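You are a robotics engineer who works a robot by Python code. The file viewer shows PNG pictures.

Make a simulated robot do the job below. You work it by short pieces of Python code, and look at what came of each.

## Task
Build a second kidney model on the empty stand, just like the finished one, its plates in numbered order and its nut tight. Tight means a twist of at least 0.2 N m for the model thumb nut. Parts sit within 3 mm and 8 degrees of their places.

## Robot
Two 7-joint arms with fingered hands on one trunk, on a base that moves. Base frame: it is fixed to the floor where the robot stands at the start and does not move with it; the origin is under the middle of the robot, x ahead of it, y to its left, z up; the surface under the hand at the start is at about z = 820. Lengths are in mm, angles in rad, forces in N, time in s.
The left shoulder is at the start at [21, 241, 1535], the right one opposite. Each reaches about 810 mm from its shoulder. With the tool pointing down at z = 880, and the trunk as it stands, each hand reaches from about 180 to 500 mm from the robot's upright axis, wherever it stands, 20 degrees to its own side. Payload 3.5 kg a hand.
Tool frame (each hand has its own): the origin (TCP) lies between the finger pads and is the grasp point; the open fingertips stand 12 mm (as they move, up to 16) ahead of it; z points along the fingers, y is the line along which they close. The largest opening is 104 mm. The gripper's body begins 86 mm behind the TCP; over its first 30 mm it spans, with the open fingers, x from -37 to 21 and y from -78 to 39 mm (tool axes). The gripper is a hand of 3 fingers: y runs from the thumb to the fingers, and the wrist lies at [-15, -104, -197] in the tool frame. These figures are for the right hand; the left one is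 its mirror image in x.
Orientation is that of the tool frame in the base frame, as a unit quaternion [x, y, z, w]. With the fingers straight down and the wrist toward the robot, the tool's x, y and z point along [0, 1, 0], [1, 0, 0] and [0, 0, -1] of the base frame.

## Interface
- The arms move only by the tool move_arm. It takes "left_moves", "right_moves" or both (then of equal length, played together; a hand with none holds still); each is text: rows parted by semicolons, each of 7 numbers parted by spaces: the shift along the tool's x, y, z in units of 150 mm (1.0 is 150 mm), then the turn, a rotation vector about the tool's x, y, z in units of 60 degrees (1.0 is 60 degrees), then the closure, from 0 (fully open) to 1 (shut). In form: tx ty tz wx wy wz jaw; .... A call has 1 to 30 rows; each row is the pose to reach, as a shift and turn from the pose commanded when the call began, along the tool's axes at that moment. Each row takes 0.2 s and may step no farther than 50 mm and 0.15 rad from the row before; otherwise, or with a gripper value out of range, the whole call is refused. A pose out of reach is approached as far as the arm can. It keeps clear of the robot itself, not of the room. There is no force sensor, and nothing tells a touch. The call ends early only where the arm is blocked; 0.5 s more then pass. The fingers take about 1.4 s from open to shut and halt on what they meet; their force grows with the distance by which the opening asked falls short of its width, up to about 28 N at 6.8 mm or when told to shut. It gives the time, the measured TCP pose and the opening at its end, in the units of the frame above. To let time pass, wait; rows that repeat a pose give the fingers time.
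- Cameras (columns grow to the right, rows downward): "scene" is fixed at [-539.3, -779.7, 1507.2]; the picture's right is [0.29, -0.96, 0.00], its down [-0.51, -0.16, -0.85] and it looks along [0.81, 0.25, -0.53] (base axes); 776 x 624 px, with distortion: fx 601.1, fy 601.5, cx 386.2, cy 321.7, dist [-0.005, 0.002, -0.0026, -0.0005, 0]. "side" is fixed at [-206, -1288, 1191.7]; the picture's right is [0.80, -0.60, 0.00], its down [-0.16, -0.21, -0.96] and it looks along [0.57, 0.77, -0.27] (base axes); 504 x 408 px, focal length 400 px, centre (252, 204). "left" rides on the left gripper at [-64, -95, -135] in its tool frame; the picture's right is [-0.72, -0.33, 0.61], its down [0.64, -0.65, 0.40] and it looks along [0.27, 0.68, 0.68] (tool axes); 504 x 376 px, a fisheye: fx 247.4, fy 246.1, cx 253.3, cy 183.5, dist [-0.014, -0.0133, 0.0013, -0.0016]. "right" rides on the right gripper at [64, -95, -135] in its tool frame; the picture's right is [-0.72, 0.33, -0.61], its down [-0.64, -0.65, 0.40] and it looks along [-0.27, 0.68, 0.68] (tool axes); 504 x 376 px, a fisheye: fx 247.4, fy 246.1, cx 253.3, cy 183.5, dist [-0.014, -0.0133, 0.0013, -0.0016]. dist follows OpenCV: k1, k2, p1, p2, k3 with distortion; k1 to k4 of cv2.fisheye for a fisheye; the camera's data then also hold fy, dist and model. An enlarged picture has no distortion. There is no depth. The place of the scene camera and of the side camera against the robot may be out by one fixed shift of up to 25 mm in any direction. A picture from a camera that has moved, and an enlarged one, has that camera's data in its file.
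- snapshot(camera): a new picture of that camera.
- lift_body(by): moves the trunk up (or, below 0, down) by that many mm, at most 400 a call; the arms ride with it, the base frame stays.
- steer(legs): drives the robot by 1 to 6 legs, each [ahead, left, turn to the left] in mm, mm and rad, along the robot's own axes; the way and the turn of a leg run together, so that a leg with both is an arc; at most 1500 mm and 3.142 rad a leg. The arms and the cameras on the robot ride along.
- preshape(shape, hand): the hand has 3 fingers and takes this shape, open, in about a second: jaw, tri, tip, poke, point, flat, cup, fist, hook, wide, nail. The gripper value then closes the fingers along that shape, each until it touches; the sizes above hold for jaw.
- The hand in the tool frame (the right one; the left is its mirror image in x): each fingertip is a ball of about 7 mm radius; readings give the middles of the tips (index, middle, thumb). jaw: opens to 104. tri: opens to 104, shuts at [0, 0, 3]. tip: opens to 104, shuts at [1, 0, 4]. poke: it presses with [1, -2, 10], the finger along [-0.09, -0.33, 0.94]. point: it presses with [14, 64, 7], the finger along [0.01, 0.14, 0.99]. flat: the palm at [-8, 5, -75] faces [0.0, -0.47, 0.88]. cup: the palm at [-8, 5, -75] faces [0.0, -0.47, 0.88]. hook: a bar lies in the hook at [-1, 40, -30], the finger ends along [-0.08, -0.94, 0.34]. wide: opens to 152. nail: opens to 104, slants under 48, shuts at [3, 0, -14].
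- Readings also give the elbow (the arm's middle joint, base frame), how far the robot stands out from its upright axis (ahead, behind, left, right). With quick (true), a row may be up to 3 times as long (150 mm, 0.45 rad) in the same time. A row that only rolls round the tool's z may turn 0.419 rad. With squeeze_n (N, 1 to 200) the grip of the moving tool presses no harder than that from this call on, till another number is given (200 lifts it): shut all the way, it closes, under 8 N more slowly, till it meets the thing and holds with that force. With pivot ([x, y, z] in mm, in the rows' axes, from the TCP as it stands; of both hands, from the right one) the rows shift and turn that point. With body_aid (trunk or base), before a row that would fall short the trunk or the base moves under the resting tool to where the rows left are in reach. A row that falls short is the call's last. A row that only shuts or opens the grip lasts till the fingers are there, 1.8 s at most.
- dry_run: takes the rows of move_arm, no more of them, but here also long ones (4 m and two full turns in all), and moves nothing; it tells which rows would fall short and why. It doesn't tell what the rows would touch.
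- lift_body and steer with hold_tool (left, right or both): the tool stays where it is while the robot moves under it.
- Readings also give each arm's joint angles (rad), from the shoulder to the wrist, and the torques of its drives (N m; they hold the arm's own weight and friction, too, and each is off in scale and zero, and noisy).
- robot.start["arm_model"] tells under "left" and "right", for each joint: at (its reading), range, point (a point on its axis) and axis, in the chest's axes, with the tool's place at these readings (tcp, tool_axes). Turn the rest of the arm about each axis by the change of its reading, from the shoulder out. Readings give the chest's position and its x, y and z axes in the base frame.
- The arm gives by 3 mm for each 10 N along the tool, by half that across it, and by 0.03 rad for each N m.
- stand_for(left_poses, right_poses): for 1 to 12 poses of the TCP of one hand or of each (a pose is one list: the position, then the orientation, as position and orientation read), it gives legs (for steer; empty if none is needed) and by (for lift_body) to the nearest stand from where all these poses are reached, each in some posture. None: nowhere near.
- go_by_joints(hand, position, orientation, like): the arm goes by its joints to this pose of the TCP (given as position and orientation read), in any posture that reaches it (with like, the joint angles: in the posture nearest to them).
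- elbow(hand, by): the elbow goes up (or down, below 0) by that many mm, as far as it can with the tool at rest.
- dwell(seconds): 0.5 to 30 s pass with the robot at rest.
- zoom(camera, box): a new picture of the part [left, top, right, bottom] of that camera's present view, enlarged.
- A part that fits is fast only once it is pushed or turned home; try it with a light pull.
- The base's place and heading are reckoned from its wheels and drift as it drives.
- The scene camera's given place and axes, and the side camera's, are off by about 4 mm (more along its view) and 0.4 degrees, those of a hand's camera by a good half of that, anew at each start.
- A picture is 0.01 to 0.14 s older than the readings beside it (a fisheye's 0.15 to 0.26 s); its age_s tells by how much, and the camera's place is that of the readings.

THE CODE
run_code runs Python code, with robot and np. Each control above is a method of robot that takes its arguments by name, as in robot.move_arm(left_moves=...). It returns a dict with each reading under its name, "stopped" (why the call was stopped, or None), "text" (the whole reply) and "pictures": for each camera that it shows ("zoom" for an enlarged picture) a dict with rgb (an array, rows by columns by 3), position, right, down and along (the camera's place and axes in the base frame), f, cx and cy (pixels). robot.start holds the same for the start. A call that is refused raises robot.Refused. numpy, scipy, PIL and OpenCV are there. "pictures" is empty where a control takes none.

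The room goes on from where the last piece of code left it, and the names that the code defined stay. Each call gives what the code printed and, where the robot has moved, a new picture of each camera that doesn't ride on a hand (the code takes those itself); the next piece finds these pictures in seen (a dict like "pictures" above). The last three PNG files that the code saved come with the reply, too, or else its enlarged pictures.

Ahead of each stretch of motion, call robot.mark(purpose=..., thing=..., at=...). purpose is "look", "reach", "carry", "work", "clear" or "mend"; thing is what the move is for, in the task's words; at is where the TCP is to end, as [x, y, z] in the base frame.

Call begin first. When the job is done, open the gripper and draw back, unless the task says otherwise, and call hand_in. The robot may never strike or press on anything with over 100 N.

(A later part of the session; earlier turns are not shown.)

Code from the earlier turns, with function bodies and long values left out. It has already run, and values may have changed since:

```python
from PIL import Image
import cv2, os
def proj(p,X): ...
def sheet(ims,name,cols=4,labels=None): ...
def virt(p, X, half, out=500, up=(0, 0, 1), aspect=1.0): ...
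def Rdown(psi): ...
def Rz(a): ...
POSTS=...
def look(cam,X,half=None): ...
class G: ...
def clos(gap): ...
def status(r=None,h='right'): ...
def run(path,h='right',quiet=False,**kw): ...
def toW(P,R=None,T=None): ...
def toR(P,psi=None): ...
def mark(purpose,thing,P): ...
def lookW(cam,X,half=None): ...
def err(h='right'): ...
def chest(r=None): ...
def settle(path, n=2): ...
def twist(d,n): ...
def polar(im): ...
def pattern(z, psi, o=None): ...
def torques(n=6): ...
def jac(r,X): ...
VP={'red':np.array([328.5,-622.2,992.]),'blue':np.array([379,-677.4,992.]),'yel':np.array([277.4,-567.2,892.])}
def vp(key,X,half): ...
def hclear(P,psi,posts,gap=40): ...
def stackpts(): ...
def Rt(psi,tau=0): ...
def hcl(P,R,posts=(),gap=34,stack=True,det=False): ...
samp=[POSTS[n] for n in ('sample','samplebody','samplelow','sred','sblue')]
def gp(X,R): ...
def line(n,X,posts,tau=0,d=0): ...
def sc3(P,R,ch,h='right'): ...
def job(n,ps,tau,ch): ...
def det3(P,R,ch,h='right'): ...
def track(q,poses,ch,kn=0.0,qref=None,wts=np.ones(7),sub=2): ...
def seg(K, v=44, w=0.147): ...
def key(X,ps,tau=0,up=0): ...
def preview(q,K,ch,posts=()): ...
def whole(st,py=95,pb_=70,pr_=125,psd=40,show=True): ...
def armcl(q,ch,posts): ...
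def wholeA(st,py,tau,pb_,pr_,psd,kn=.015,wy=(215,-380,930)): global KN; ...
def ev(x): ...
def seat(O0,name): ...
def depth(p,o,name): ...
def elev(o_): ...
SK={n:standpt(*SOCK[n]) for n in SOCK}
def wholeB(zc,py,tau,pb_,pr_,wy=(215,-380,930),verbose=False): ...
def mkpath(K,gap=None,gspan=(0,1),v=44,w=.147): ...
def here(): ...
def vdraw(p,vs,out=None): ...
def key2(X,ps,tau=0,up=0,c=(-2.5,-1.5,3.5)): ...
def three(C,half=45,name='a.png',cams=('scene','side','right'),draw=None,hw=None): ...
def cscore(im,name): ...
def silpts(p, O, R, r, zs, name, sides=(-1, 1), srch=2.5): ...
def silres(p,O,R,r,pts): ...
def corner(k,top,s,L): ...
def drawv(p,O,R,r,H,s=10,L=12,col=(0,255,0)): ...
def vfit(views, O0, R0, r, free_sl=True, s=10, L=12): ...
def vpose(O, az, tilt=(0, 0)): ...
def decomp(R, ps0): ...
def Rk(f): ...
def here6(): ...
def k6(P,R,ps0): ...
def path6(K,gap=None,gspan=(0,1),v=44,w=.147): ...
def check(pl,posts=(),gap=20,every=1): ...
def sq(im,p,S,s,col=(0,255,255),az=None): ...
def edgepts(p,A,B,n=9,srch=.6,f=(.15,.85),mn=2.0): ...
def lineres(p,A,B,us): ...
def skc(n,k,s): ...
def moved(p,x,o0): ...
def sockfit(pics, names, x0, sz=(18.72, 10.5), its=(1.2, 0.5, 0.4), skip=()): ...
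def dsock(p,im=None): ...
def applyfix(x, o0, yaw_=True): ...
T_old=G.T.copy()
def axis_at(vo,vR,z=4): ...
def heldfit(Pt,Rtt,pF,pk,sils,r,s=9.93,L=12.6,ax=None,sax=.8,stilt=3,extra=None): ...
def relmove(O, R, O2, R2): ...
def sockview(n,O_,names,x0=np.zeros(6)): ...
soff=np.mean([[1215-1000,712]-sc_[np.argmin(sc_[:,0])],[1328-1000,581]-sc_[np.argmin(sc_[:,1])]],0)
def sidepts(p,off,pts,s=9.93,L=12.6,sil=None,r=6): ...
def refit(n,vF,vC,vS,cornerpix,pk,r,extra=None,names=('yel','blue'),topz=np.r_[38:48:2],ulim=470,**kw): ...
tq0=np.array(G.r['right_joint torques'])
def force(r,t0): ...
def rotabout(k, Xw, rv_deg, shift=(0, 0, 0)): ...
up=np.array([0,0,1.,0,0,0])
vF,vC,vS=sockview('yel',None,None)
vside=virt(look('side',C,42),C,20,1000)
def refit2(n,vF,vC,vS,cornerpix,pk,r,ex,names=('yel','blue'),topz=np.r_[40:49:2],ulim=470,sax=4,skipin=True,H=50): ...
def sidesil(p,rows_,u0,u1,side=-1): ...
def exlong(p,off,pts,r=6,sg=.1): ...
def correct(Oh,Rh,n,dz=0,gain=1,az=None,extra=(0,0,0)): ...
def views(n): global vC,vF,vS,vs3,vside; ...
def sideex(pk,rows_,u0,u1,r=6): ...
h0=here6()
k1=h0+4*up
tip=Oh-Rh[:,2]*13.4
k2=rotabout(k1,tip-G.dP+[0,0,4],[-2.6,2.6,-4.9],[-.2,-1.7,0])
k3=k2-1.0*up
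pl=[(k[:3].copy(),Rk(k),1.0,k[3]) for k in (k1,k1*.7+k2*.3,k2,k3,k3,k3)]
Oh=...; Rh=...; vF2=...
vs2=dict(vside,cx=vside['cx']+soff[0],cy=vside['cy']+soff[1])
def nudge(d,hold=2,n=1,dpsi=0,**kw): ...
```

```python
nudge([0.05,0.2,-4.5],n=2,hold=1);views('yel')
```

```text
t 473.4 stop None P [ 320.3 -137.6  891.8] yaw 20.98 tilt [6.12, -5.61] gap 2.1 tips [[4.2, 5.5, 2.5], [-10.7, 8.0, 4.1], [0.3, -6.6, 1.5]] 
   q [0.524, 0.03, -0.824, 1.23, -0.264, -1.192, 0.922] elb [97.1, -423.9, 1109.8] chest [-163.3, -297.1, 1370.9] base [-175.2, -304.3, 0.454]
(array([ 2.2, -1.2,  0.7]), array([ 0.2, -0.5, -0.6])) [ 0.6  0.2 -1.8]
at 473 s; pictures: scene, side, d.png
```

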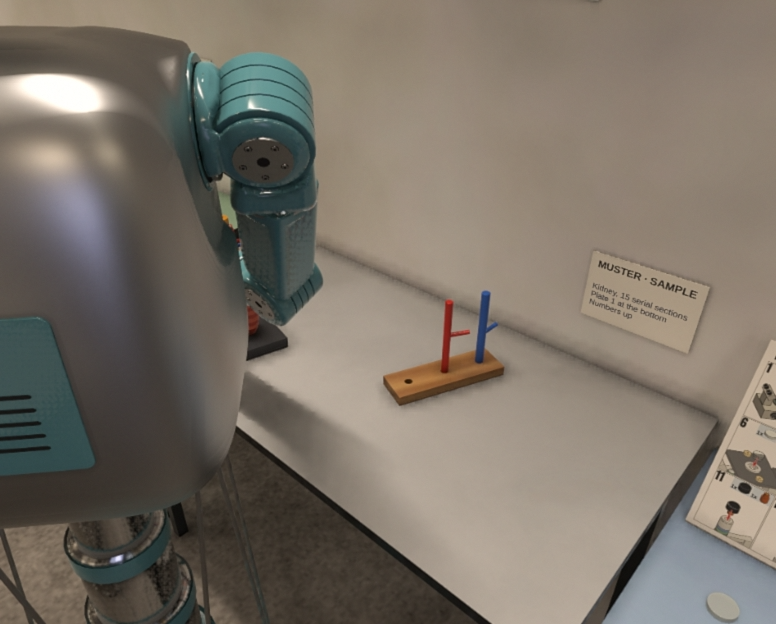

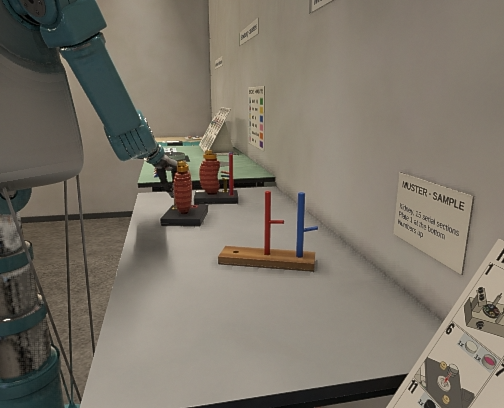

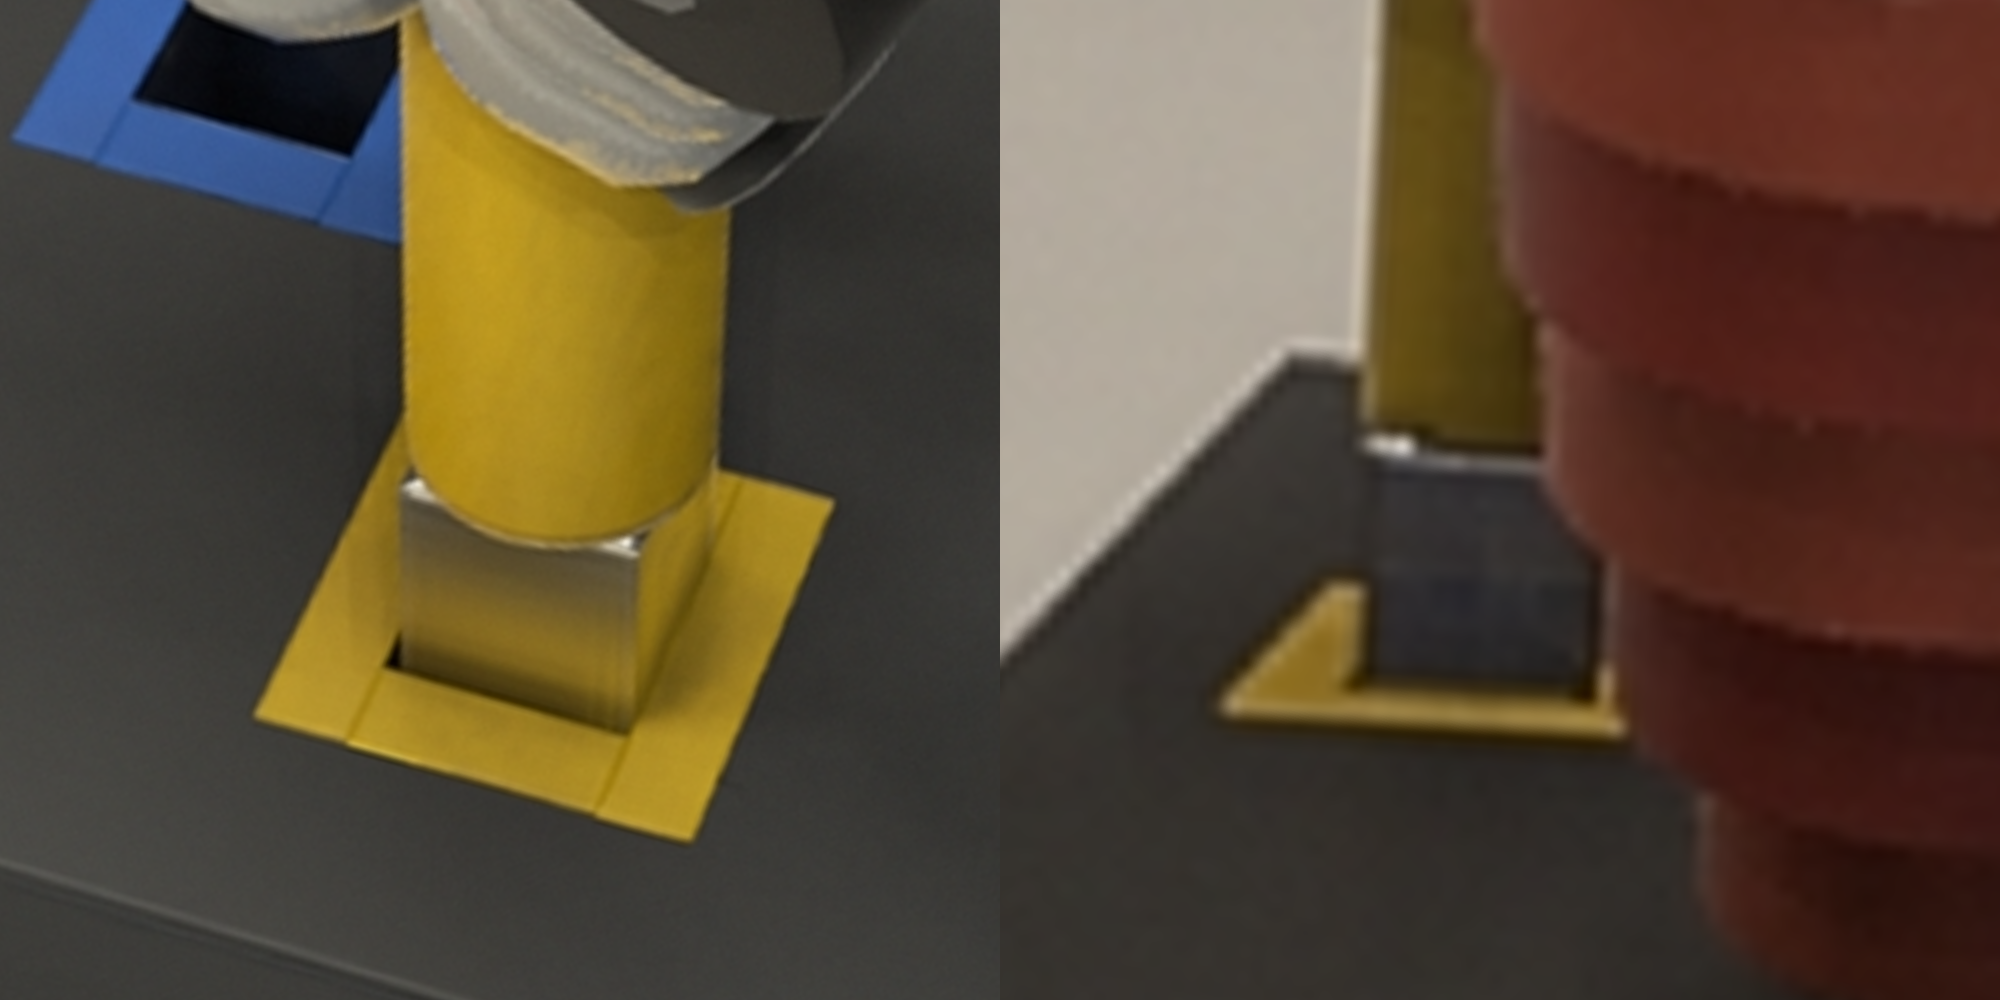

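```python
h0=here6();sh=np.r_[Rz(-G.T[3])@[-1.0,1.0,0],0,0,0]
ks=[h0+sh*.7-2.5*up,h0+sh-5.5*up,h0+sh-8.5*up,h0+sh-11*up,h0+sh-12.5*up,h0+sh-12.5*up]
run([(k[:3].copy(),Rk(k),1.0,k[3]) for k in ks],quiet=True);status();print(err(),force(G.r,tq0));views('yel')
```

```text
t 474.7 stop None P [ 319.8 -136.5  880.6] yaw 21.09 tilt [6.31, -5.74] gap 2.1 tips [[4.2, 5.5, 2.5], [-12.1, 8.3, 2.7], [0.3, -6.6, 1.5]] 
   q [0.524, 0.016, -0.829, 1.18, -0.283, -1.155, 0.942] elb [98.3, -422.0, 1110.0] chest [-163.7, -297.3, 1370.9] base [-175.2, -304.3, 0.454]
(array([ 2.7, -1.1,  2. ]), array([ 0.1, -0.7, -0.5])) [ 0.4  1.  -4.6]
at 475 s; pictures: scene, side, d.png
```

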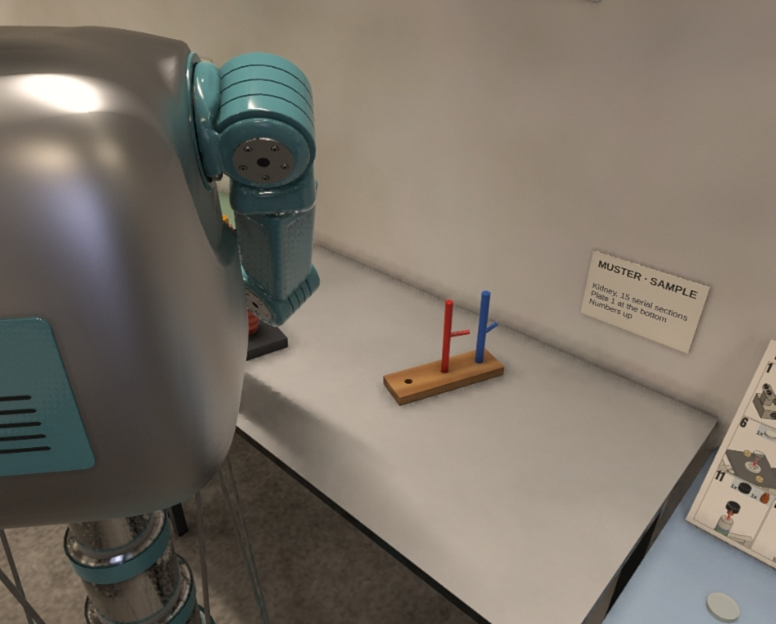

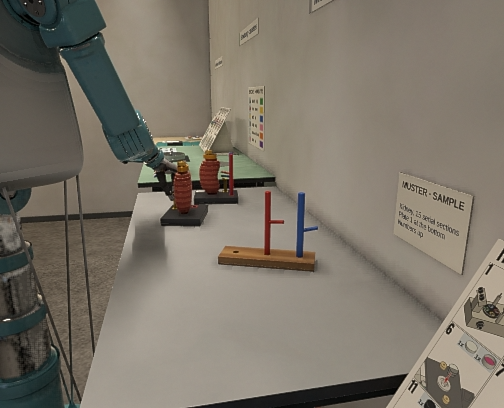

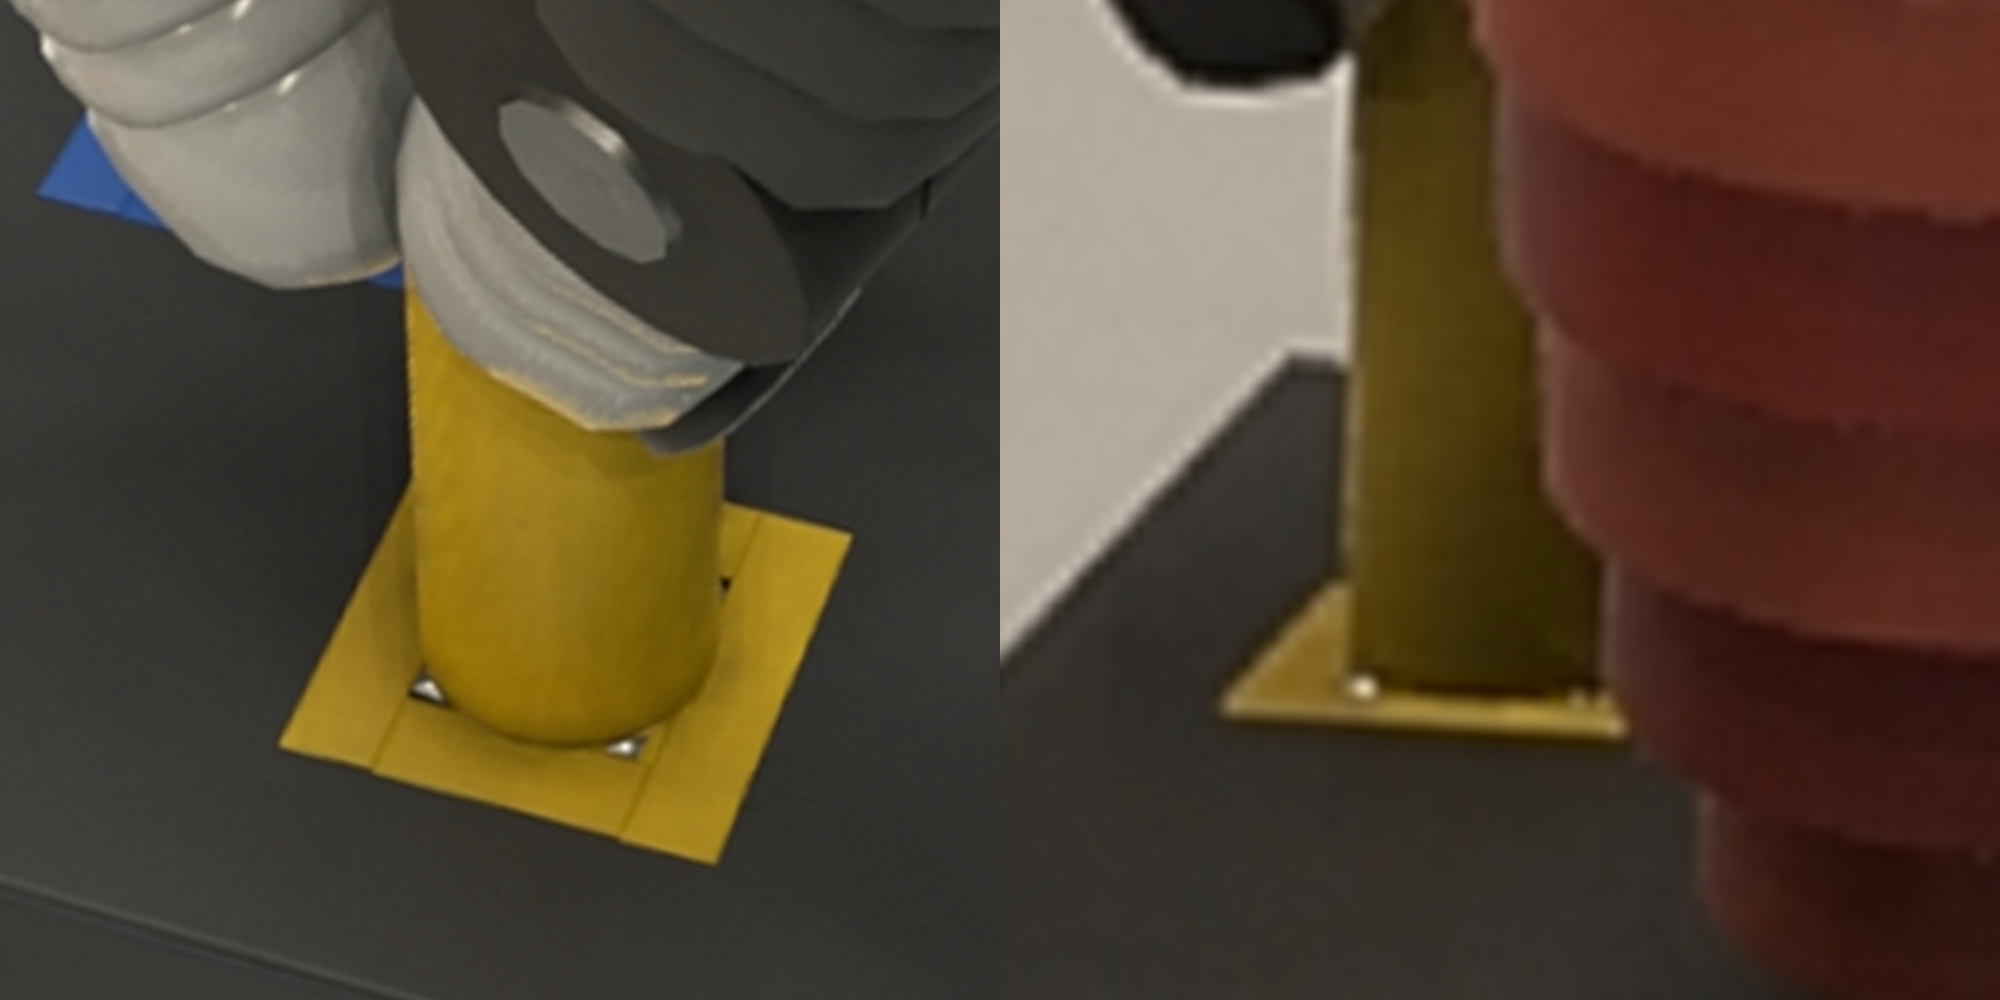

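```python
nudge([0,0,-4.5],n=2,hold=1,squeeze_n=14);views('yel');imA=np.hstack([vF['rgb'],vside['rgb']])
nudge([0,0,9.5],n=3,hold=2);views('yel');Image.fromarray(np.vstack([imA,np.hstack([vF['rgb'],vside['rgb']])])).resize((1500,1500)).save('d.png')
```

```text
t 475.7 stop None P [ 319.9 -135.6  876.6] yaw 21.10 tilt [6.44, -5.55] gap 1.6 tips [[6.4, 1.6, 1.5], [-11.2, 8.6, 5.3], [0.1, -3.5, 1.5]] 
   q [0.524, 0.012, -0.829, 1.162, -0.288, -1.14, 0.949] elb [93.7, -423.6, 1113.8] chest [-163.5, -297.1, 1370.9] base [-175.2, -304.2, 0.454]
(array([ 2.8, -0.2,  2.5]), array([ 0.2, -0.8, -0.5])) [ 2.3  2.  -8.8]
t 476.9 stop None P [ 319.  -136.6  884.1] yaw 21.08 tilt [6.13, -5.61] gap 1.1 tips [[6.2, 1.0, 1.8], [-11.2, 8.6, 5.3], [0.1, -3.5, 1.5]] 
   q [0.522, 0.019, -0.824, 1.196, -0.278, -1.168, 0.934] elb [94.1, -420.6, 1110.4] chest [-163.2, -297.1, 1370.9] base [-175.2, -304.3, 0.454]
(array([ 1.9, -1.2,  0.5]), array([ 0.2, -0.5, -0.6])) [-0.2  0.3 -1.2]
at 477 s; pictures: scene, side, d.png
```

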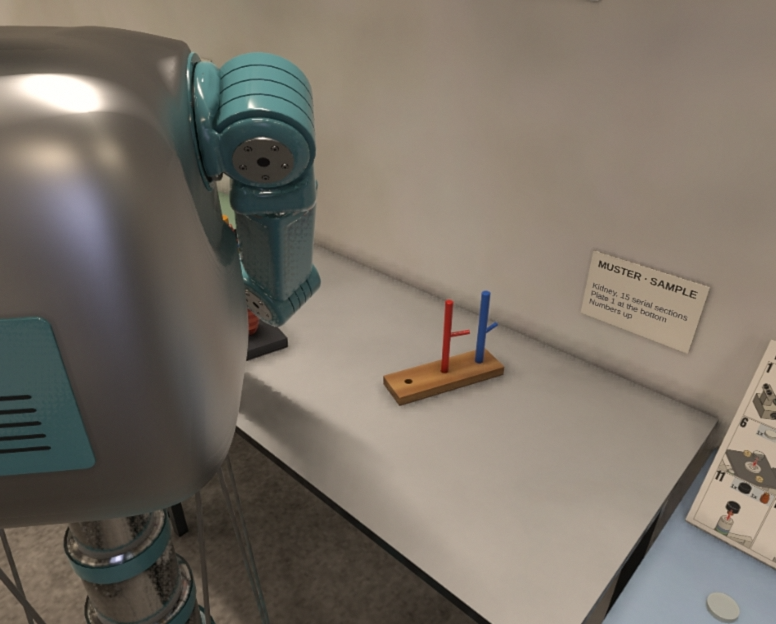

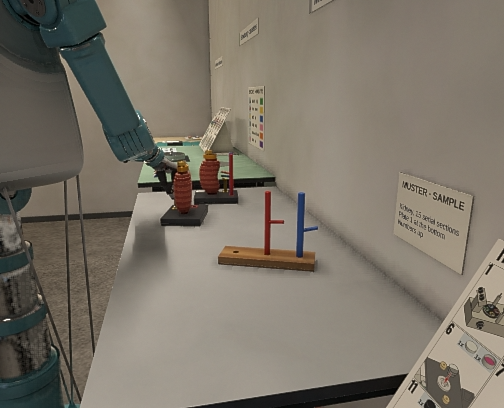

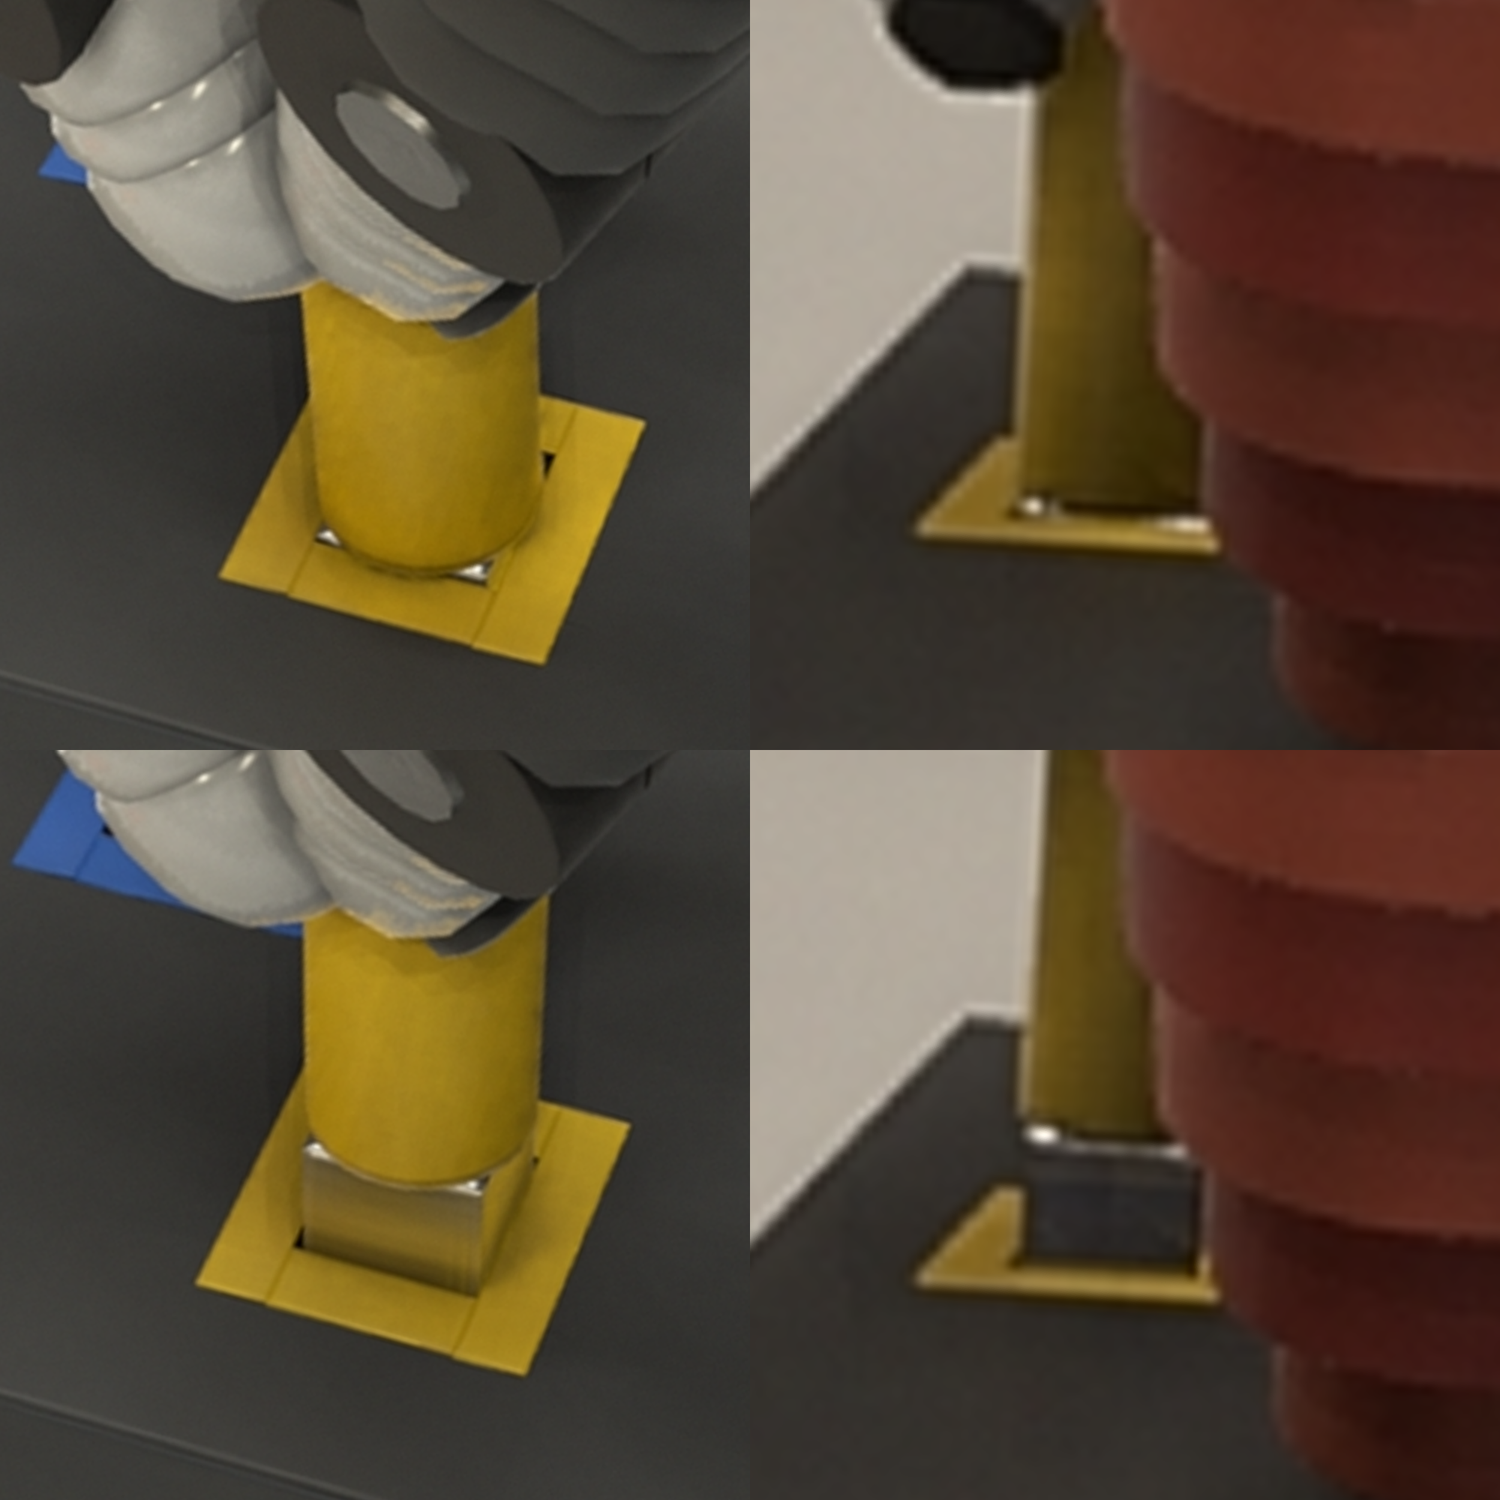

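```python
h0=here6();sh=np.r_[Rz(-G.T[3])@[-.8,0,0],0,0,0];kb=h0+sh-10*up
pl=[(k[:3].copy(),Rk(k),1.0,k[3]) for k in (h0+sh-4*up,h0+sh-7.5*up,kb)]
run(pl,quiet=True,squeeze_n=8);print(err(),force(G.r,tq0))
mark('clear','yellow vessel',kb[:3]+[0,0,35])
pl=[(kb[:3].copy(),Rk(kb),clos(28),kb[3])]+[((kb+d*up)[:3],Rk(kb),clos(30),kb[3]) for d in (8,22,36,36)]
run(pl,quiet=True);status();views('yel');sheet([vF['rgb'],vC['rgb']],'e.png',2)
```

```text
(array([2.3, 0.7, 2. ]), array([ 0.3, -0.6, -0.5])) [ 1.5 -0.1 -5.2]
t 480.6 stop None P [ 319.2 -136.2  910.3] yaw 21.08 tilt [6.13, -5.61] gap 30.9 tips [[6.0, 22.9, 4.6], [-11.1, 22.0, 4.4], [0.1, -22.1, 2.7]] 
   q [0.52, 0.033, -0.805, 1.3, -0.26, -1.251, 0.887] elb [97.7, -424.2, 1112.8] chest [-163.3, -297.1, 1370.9] base [-175.2, -304.3, 0.454]
at 481 s; pictures: scene, side, d.png, e.png
```

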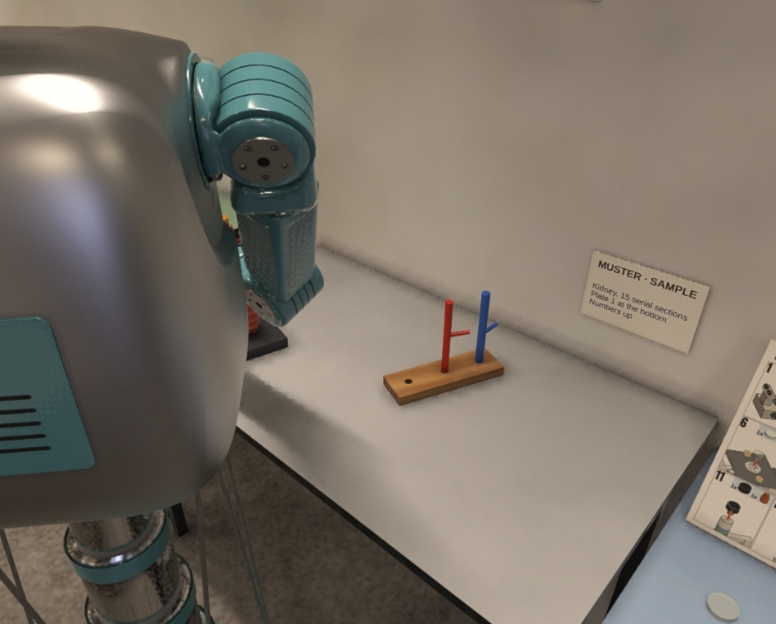

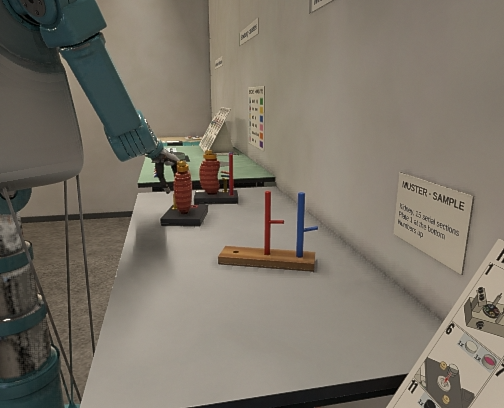

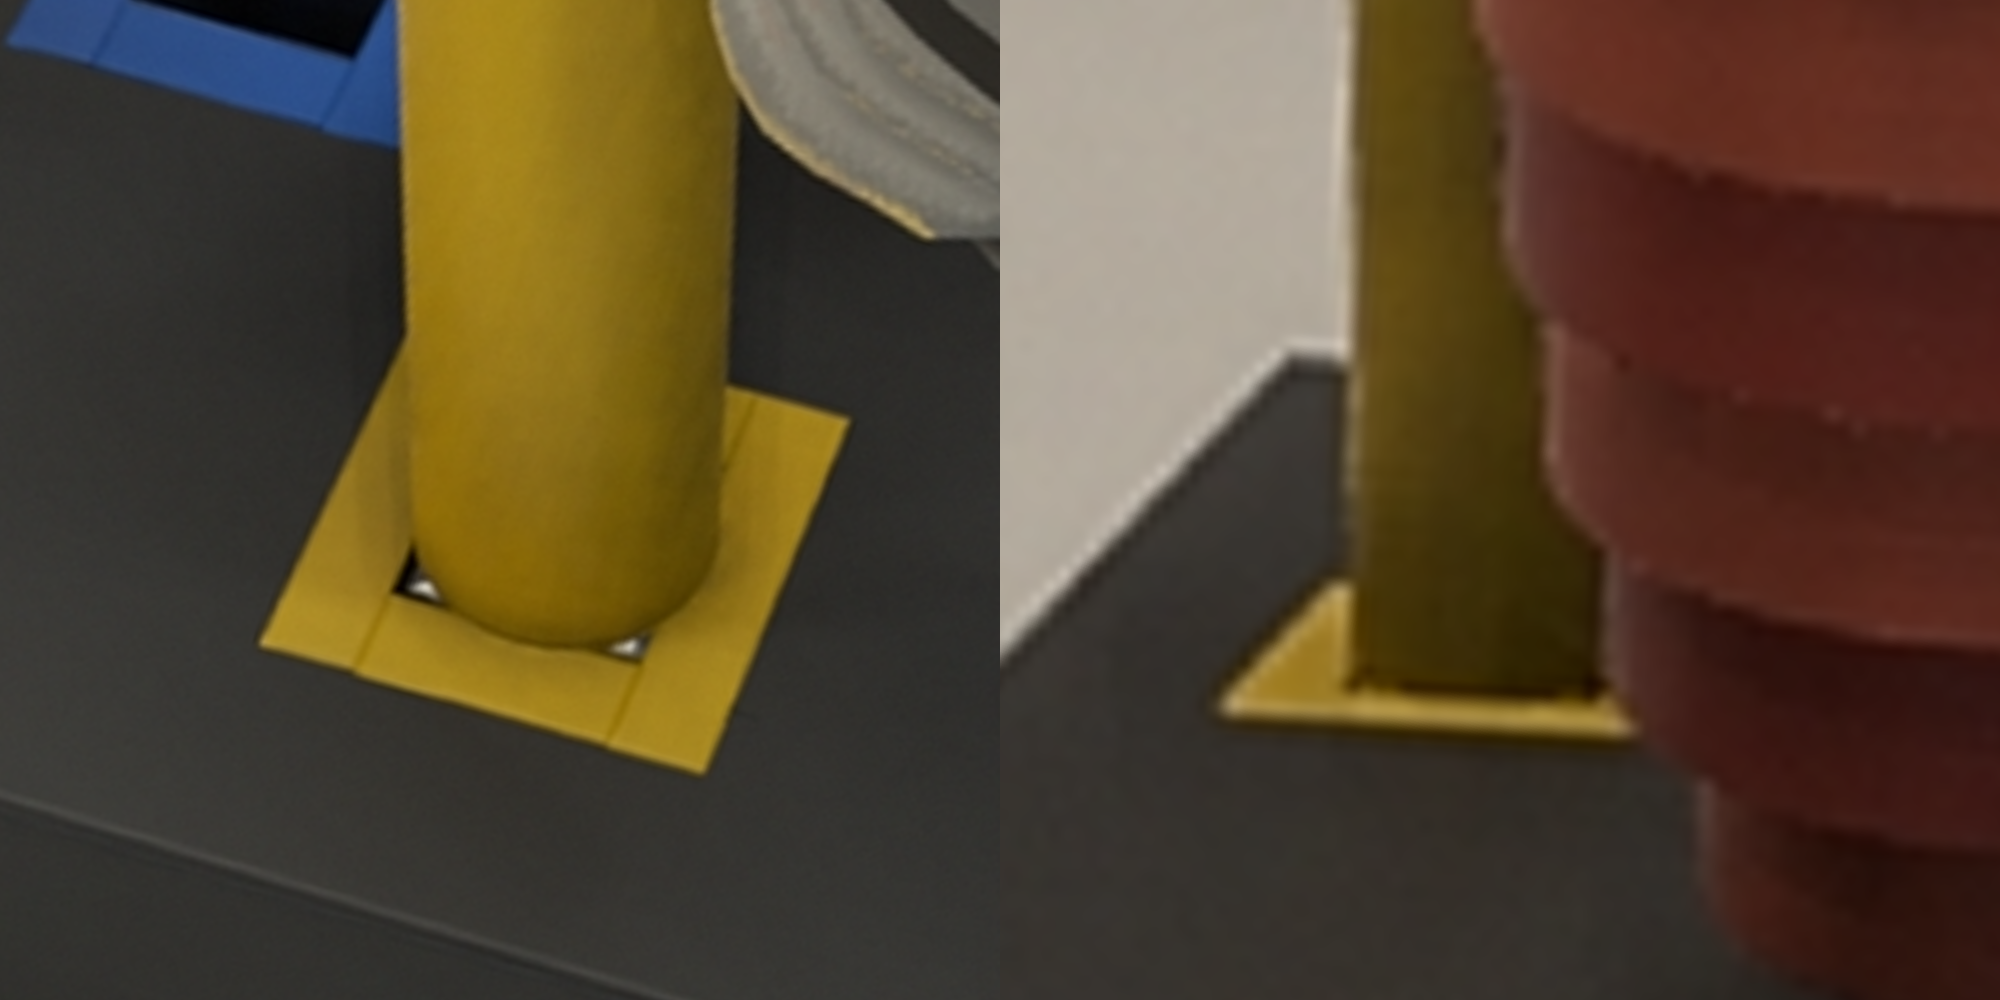

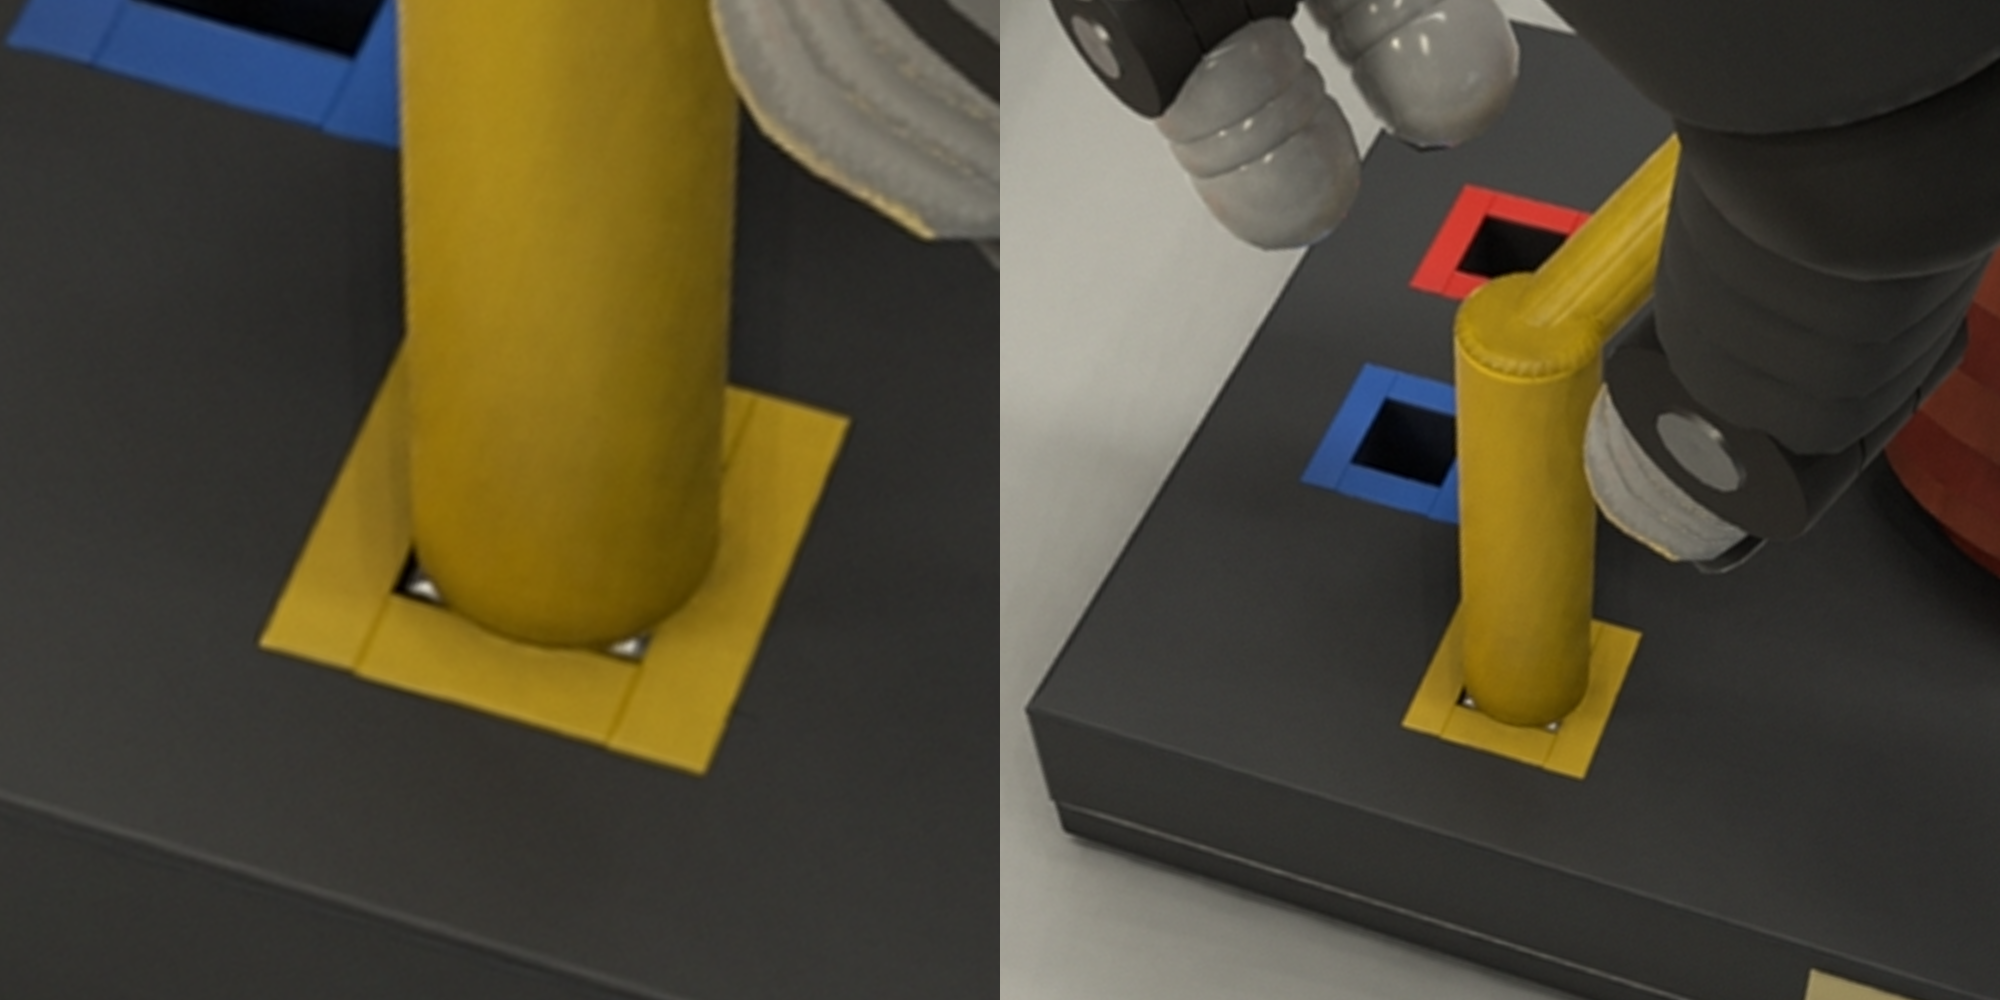

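```python
POSTS['yelS']=(329.3,-146.7,897,7);POSTS['yelSb']=(337,-166,906,5);POSTS['blueS']=(363.4,-146,997,8)
for z in (978,965,955):
    print(z,[(ps_,int(hcl(gp(np.r_[SK['blue'][:2],z],Rdown(ps_)),Rdown(ps_),samp+[POSTS['yelS']],36))) for ps_ in (-20,-10,0,10,20,30,45)],
      [(ps_,int(hcl(gp(np.r_[SK['red'][:2],z],Rdown(ps_)),Rdown(ps_),samp+[POSTS['yelS'],POSTS['blueS']],32))) for ps_ in (25,35,45,55,65,75)])
def wholeC(pb_,pr_,zb=960,zr=974,verbose=True):
    q=np.array(G.r['right_joint angles']);ch=chest();a=here6()[:5];out=[]
    Xb=np.r_[VP['blue'][:2],zb];b=key(Xb,pb_,0,1012-zb);Sb=np.r_[SK['blue'][:2],zb+4];a2=key(Sb,pb_-81,0,35);Xr=np.r_[VP['red'][:2],zr];b3=key(Xr,pr_,0,40);Sr=np.r_[SK['red'][:2],zr+4];a3=key(Sr,pr_-79,0,35);u=np.array([0,0,40,0,0])
    for n,K in (('blue',[a,np.r_[a[:2],990,a[3],-4],np.r_[325,-200,1050,a[3]+10,0],np.r_[370,-600,1045,pb_-8,0],b,key(Xb,pb_),key(Xb,pb_,0,35)]),('blue sock',[key(Xb,pb_,0,35),np.r_[440,-400,1020,pb_-40,0],np.r_[430,-180,1020,pb_-72,0],a2,key(Sb,pb_-81),a2+u]),('red',[a2+u,b3,key(Xr,pr_),b3]),('red sock',[b3,np.r_[410,-380,1030,pr_-40,0],a3,key(Sr,pr_-79)])):
        q,m=preview(q,K,ch);out.append((n,m,q))
        if verbose: print(' ',n,m,q.round(2).tolist())
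for pb_ in (80,95,110):
    print(pb_);wholeC(pb_,122)
```

```text
978 [(-20, 37), (-10, 38), (0, 34), (10, 30), (20, 26), (30, 22), (45, 17)] [(25, 11), (35, 15), (45, 17), (55, 15), (65, 11), (75, 6)]
965 [(-20, 34), (-10, 35), (0, 31), (10, 27), (20, 22), (30, 18), (45, 13)] [(25, 9), (35, 13), (45, 13), (55, 13), (65, 9), (75, 4)]
955 [(-20, 34), (-10, 35), (0, 31), (10, 26), (20, 22), (30, 18), (45, 13)] [(25, 9), (35, 13), (45, 13), (55, 13), (65, 9), (75, 4)]
80
  blue (20, 0, 0.43, 74, 48) [0.04, 1.08, 0.16, 1.09, 1.71, -1.42, -1.52]
  blue sock (19, 0, 0.33, 86, 45) [0.72, -0.05, -0.64, 1.41, -0.21, -1.67, 1.02]
  red (19, 0, 0.3, 87, 75) [0.19, 1.13, -0.11, 1.26, 1.75, -1.71, -1.89]
  red sock (14, 0, 0.33, 88, 100) [0.66, 0.23, -0.65, 1.38, 0.35, -1.16, 0.3]
95
  blue (20, 0, 0.4, 50, 48) [0.3, 1.07, -0.03, 0.9, 1.67, -1.61, -1.79]
  blue sock (19, 0, 0.43, 61, 56) [0.69, 0.03, -0.63, 1.5, -0.06, -1.57, 0.8]
  red (17, 0, 0.3, 87, 90) [0.19, 1.14, -0.12, 1.26, 1.76, -1.71, -1.89]
  red sock (14, 0, 0.33, 88, 101) [0.66, 0.23, -0.65, 1.38, 0.35, -1.16, 0.3]
110
  blue (20, 0, 0.24, 30, 48) [0.55, 1.03, -0.21, 0.71, 1.55, -1.77, -2.07]
  blue sock (19, 0, 0.31, 39, 66) [0.68, 0.1, -0.61, 1.54, 0.11, -1.47, 0.56]
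  red (15, 0, 0.3, 87, 105) [0.19, 1.14, -0.11, 1.26, 1.75, -1.71, -1.89]
  red sock (14, 0, 0.33, 88, 100) [0.66, 0.23, -0.65, 1.38, 0.35, -1.16, 0.3]
at 481 s; pictures: none, as the robot has not moved
```

```python
Tn=G.T.copy();G.T=T_old.copy();pr=toR([280,-566.3,876]);G.T=Tn;print('yellow rack spot in the new tie',toW(pr),VP['yel'])
dR=toW(pr)-np.r_[VP['yel'][:2],876];dR[2]=0
PB=80;Xb=np.r_[VP['blue'][:2],960]+dR
h0=here6();kb=np.r_[key2(Xb,PB,0,52),0]
K=[h0,h0+[0,3,50,0,1,1],np.r_[318,-150,1030,26,-2,0],np.r_[330,-260,1058,38,0,0],np.r_[368,-580,1048,72,0,0],kb+[0,6,14,-1,0,0],kb]
pl=path6(K,gap=42,gspan=(.3,.8),v=44);check(pl,[POSTS['red'],POSTS['blue'],POSTS['yelS'],POSTS['yelSb']],gap=40)
```

```text
yellow rack spot in the new tie [ 279.9 -570.7  877. ] [ 278. -567.  892.]
[ 316. -133.  946.] psi 21 err 0 lim 0.44 arm [119.  46.] hand 32 [0.54, 0.04, -0.78, 1.41, -0.21, -1.36, 0.82]
[ 317. -135.  985.] psi 22 err 0 lim 0.45 arm [149.  52.] hand 36 [0.56, 0.05, -0.73, 1.53, -0.14, -1.47, 0.75]
[ 318. -145. 1023.] psi 25 err 0 lim 0.46 arm [174.  62.] hand 36 [0.58, 0.09, -0.67, 1.66, -0.03, -1.55, 0.66]
[ 319. -164. 1039.] psi 28 err 0 lim 0.43 arm [188.  73.] hand 31 [0.56, 0.15, -0.62, 1.76, 0.06, -1.57, 0.59]
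[ 323. -201. 1051.] psi 32 err 0 lim 0.43 arm [193.  90.] hand 34 [0.52, 0.26, -0.55, 1.88, 0.18, -1.58, 0.5]
[ 328. -243. 1057.] psi 36 err 0 lim 0.44 arm [178. 108.] hand 44 [0.47, 0.38, -0.46, 1.98, 0.33, -1.56, 0.41]
[ 332. -280. 1058.] psi 40 err 0 lim 0.48 arm [174. 125.] hand 59 [0.41, 0.49, -0.38, 2.03, 0.46, -1.52, 0.32]
[ 336. -316. 1058.] psi 44 err 0 lim 0.46 arm [179. 142.] hand 84 [0.34, 0.6, -0.29, 2.06, 0.6, -1.46, 0.22]
[ 340. -352. 1057.] psi 48 err 0 lim 0.45 arm [190. 159.] hand 114 [0.27, 0.7, -0.2, 2.06, 0.75, -1.38, 0.11]
[ 344. -389. 1056.] psi 52 err 0 lim 0.47 arm [202. 174.] hand 147 [0.19, 0.81, -0.11, 2.04, 0.91, -1.31, -0.02]
[ 348. -426. 1055.] psi 56 err 0 lim 0.52 arm [211. 187.] hand 161 [0.09, 0.9, -0.01, 2.0, 1.07, -1.24, -0.18]
[ 352. -463. 1054.] psi 60 err 0 lim 0.58 arm [212. 198.] hand 126 [-0.0, 0.97, 0.09, 1.93, 1.23, -1.2, -0.36]
[ 357. -499. 1053.] psi 64 err 0 lim 0.67 arm [192. 205.] hand 94 [-0.09, 1.02, 0.18, 1.85, 1.38, -1.19, -0.56]
[ 362. -535. 1051.] psi 68 err 0 lim 0.77 arm [167. 209.] hand 68 [-0.14, 1.05, 0.26, 1.74, 1.5, -1.22, -0.76]
[ 367. -571. 1049.] psi 71 err 0 lim 0.73 arm [141. 211.] hand 53 [-0.16, 1.07, 0.31, 1.62, 1.59, -1.28, -0.95]
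[ 373. -609. 1045.] psi 74 err 0 lim 0.66 arm [114. 214.] hand 51 [-0.14, 1.09, 0.33, 1.47, 1.66, -1.35, -1.14]
[ 381. -647. 1036.] psi 77 err 0 lim 0.59 arm [ 86. 216.] hand 36 [-0.06, 1.11, 0.28, 1.27, 1.7, -1.42, -1.33]
[ 383. -668. 1013.] psi 80 err 0 lim 0.55 arm [ 72. 215.] hand 19 [0.04, 1.09, 0.2, 1.11, 1.7, -1.46, -1.5]
every row is in reach
right fingertips at the last pose, as now bent (base frame): [[379.0, -647.0, 1010.0], [395.0, -650.0, 1010.0], [377.0, -691.0, 1011.0]]
at 481 s; pictures: scene, side
```

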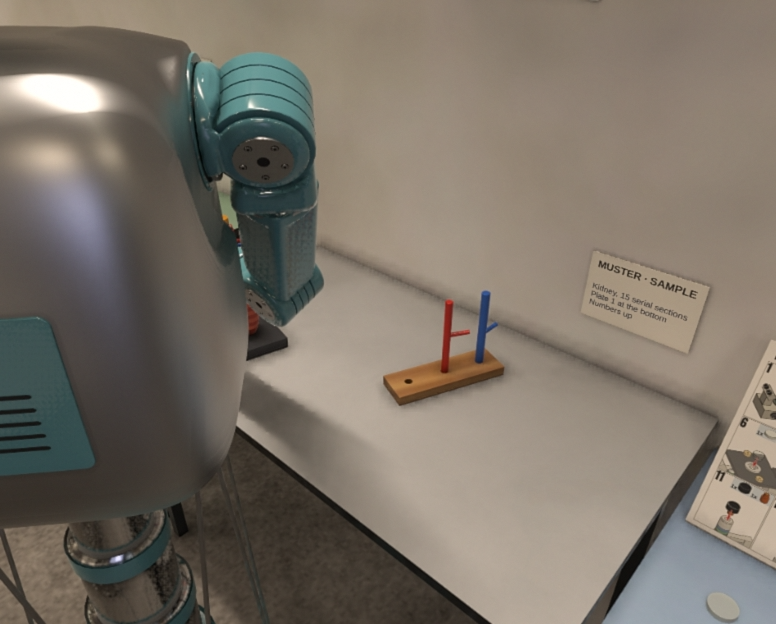

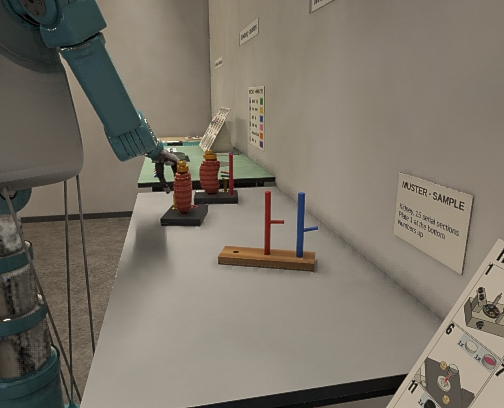

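```python
mark('reach','blue vessel',key2(Xb,PB)[:3]);run(settle(pl,1),quiet=True);status();print(err())
RK=[(np.r_[VP[n][:2],842]+dR,VP[n]+dR,r) for n,r in (('red',7),('blue',8))]
X=VP['blue']+dR-[0,0,10];v1=virt(lookW('right',X,70),X,35,700)
X2=np.r_[X[:2],860];v2=virt(lookW('right',X2,42),X2,35,700)
Pm,Rm=toW(*G.cmd['right']);T=Pm+np.array(G.r['right_fingertips'])@Rm.T;ims=[vdraw(v1,RK),vdraw(v2,RK)]
for cam in ('scene','side'):
    vv_=virt(look(cam,X+[0,0,20]),X+[0,0,20],45,700);im=vdraw(vv_,[(np.r_[VP['blue'][:2],842],VP['blue'],8)])
    for t in T:
        u=proj(vv_,t);rr=7*vv_['f']/((t-vv_['position'])@vv_['along']);cv2.circle(im,tuple((u*16).astype(int)),int(rr*16),(0,255,0),1,cv2.LINE_AA,4)
    ims.append(im)
sheet(ims,'a.png',2)
```

```text
t 485.0 stop None P [ 379.3 -669.7 1013.3] yaw 79.56 tilt [0.35, 0.08] gap 42.4 tips [[5.9, 28.1, 3.2], [-11.1, 27.5, 3.9], [0.3, -28.8, 2.4]] 
   q [-0.033, 1.18, 0.117, 1.129, 1.852, -1.358, -1.506] elb [99.4, -748.6, 1256.9] chest [-163.1, -297.0, 1370.6] base [-175.2, -304.3, 0.454]
(array([-3.5, -1.6,  0.1]), array([ 0.1, -0.4, -0.4]))
at 485 s; pictures: scene, side, a.png
```

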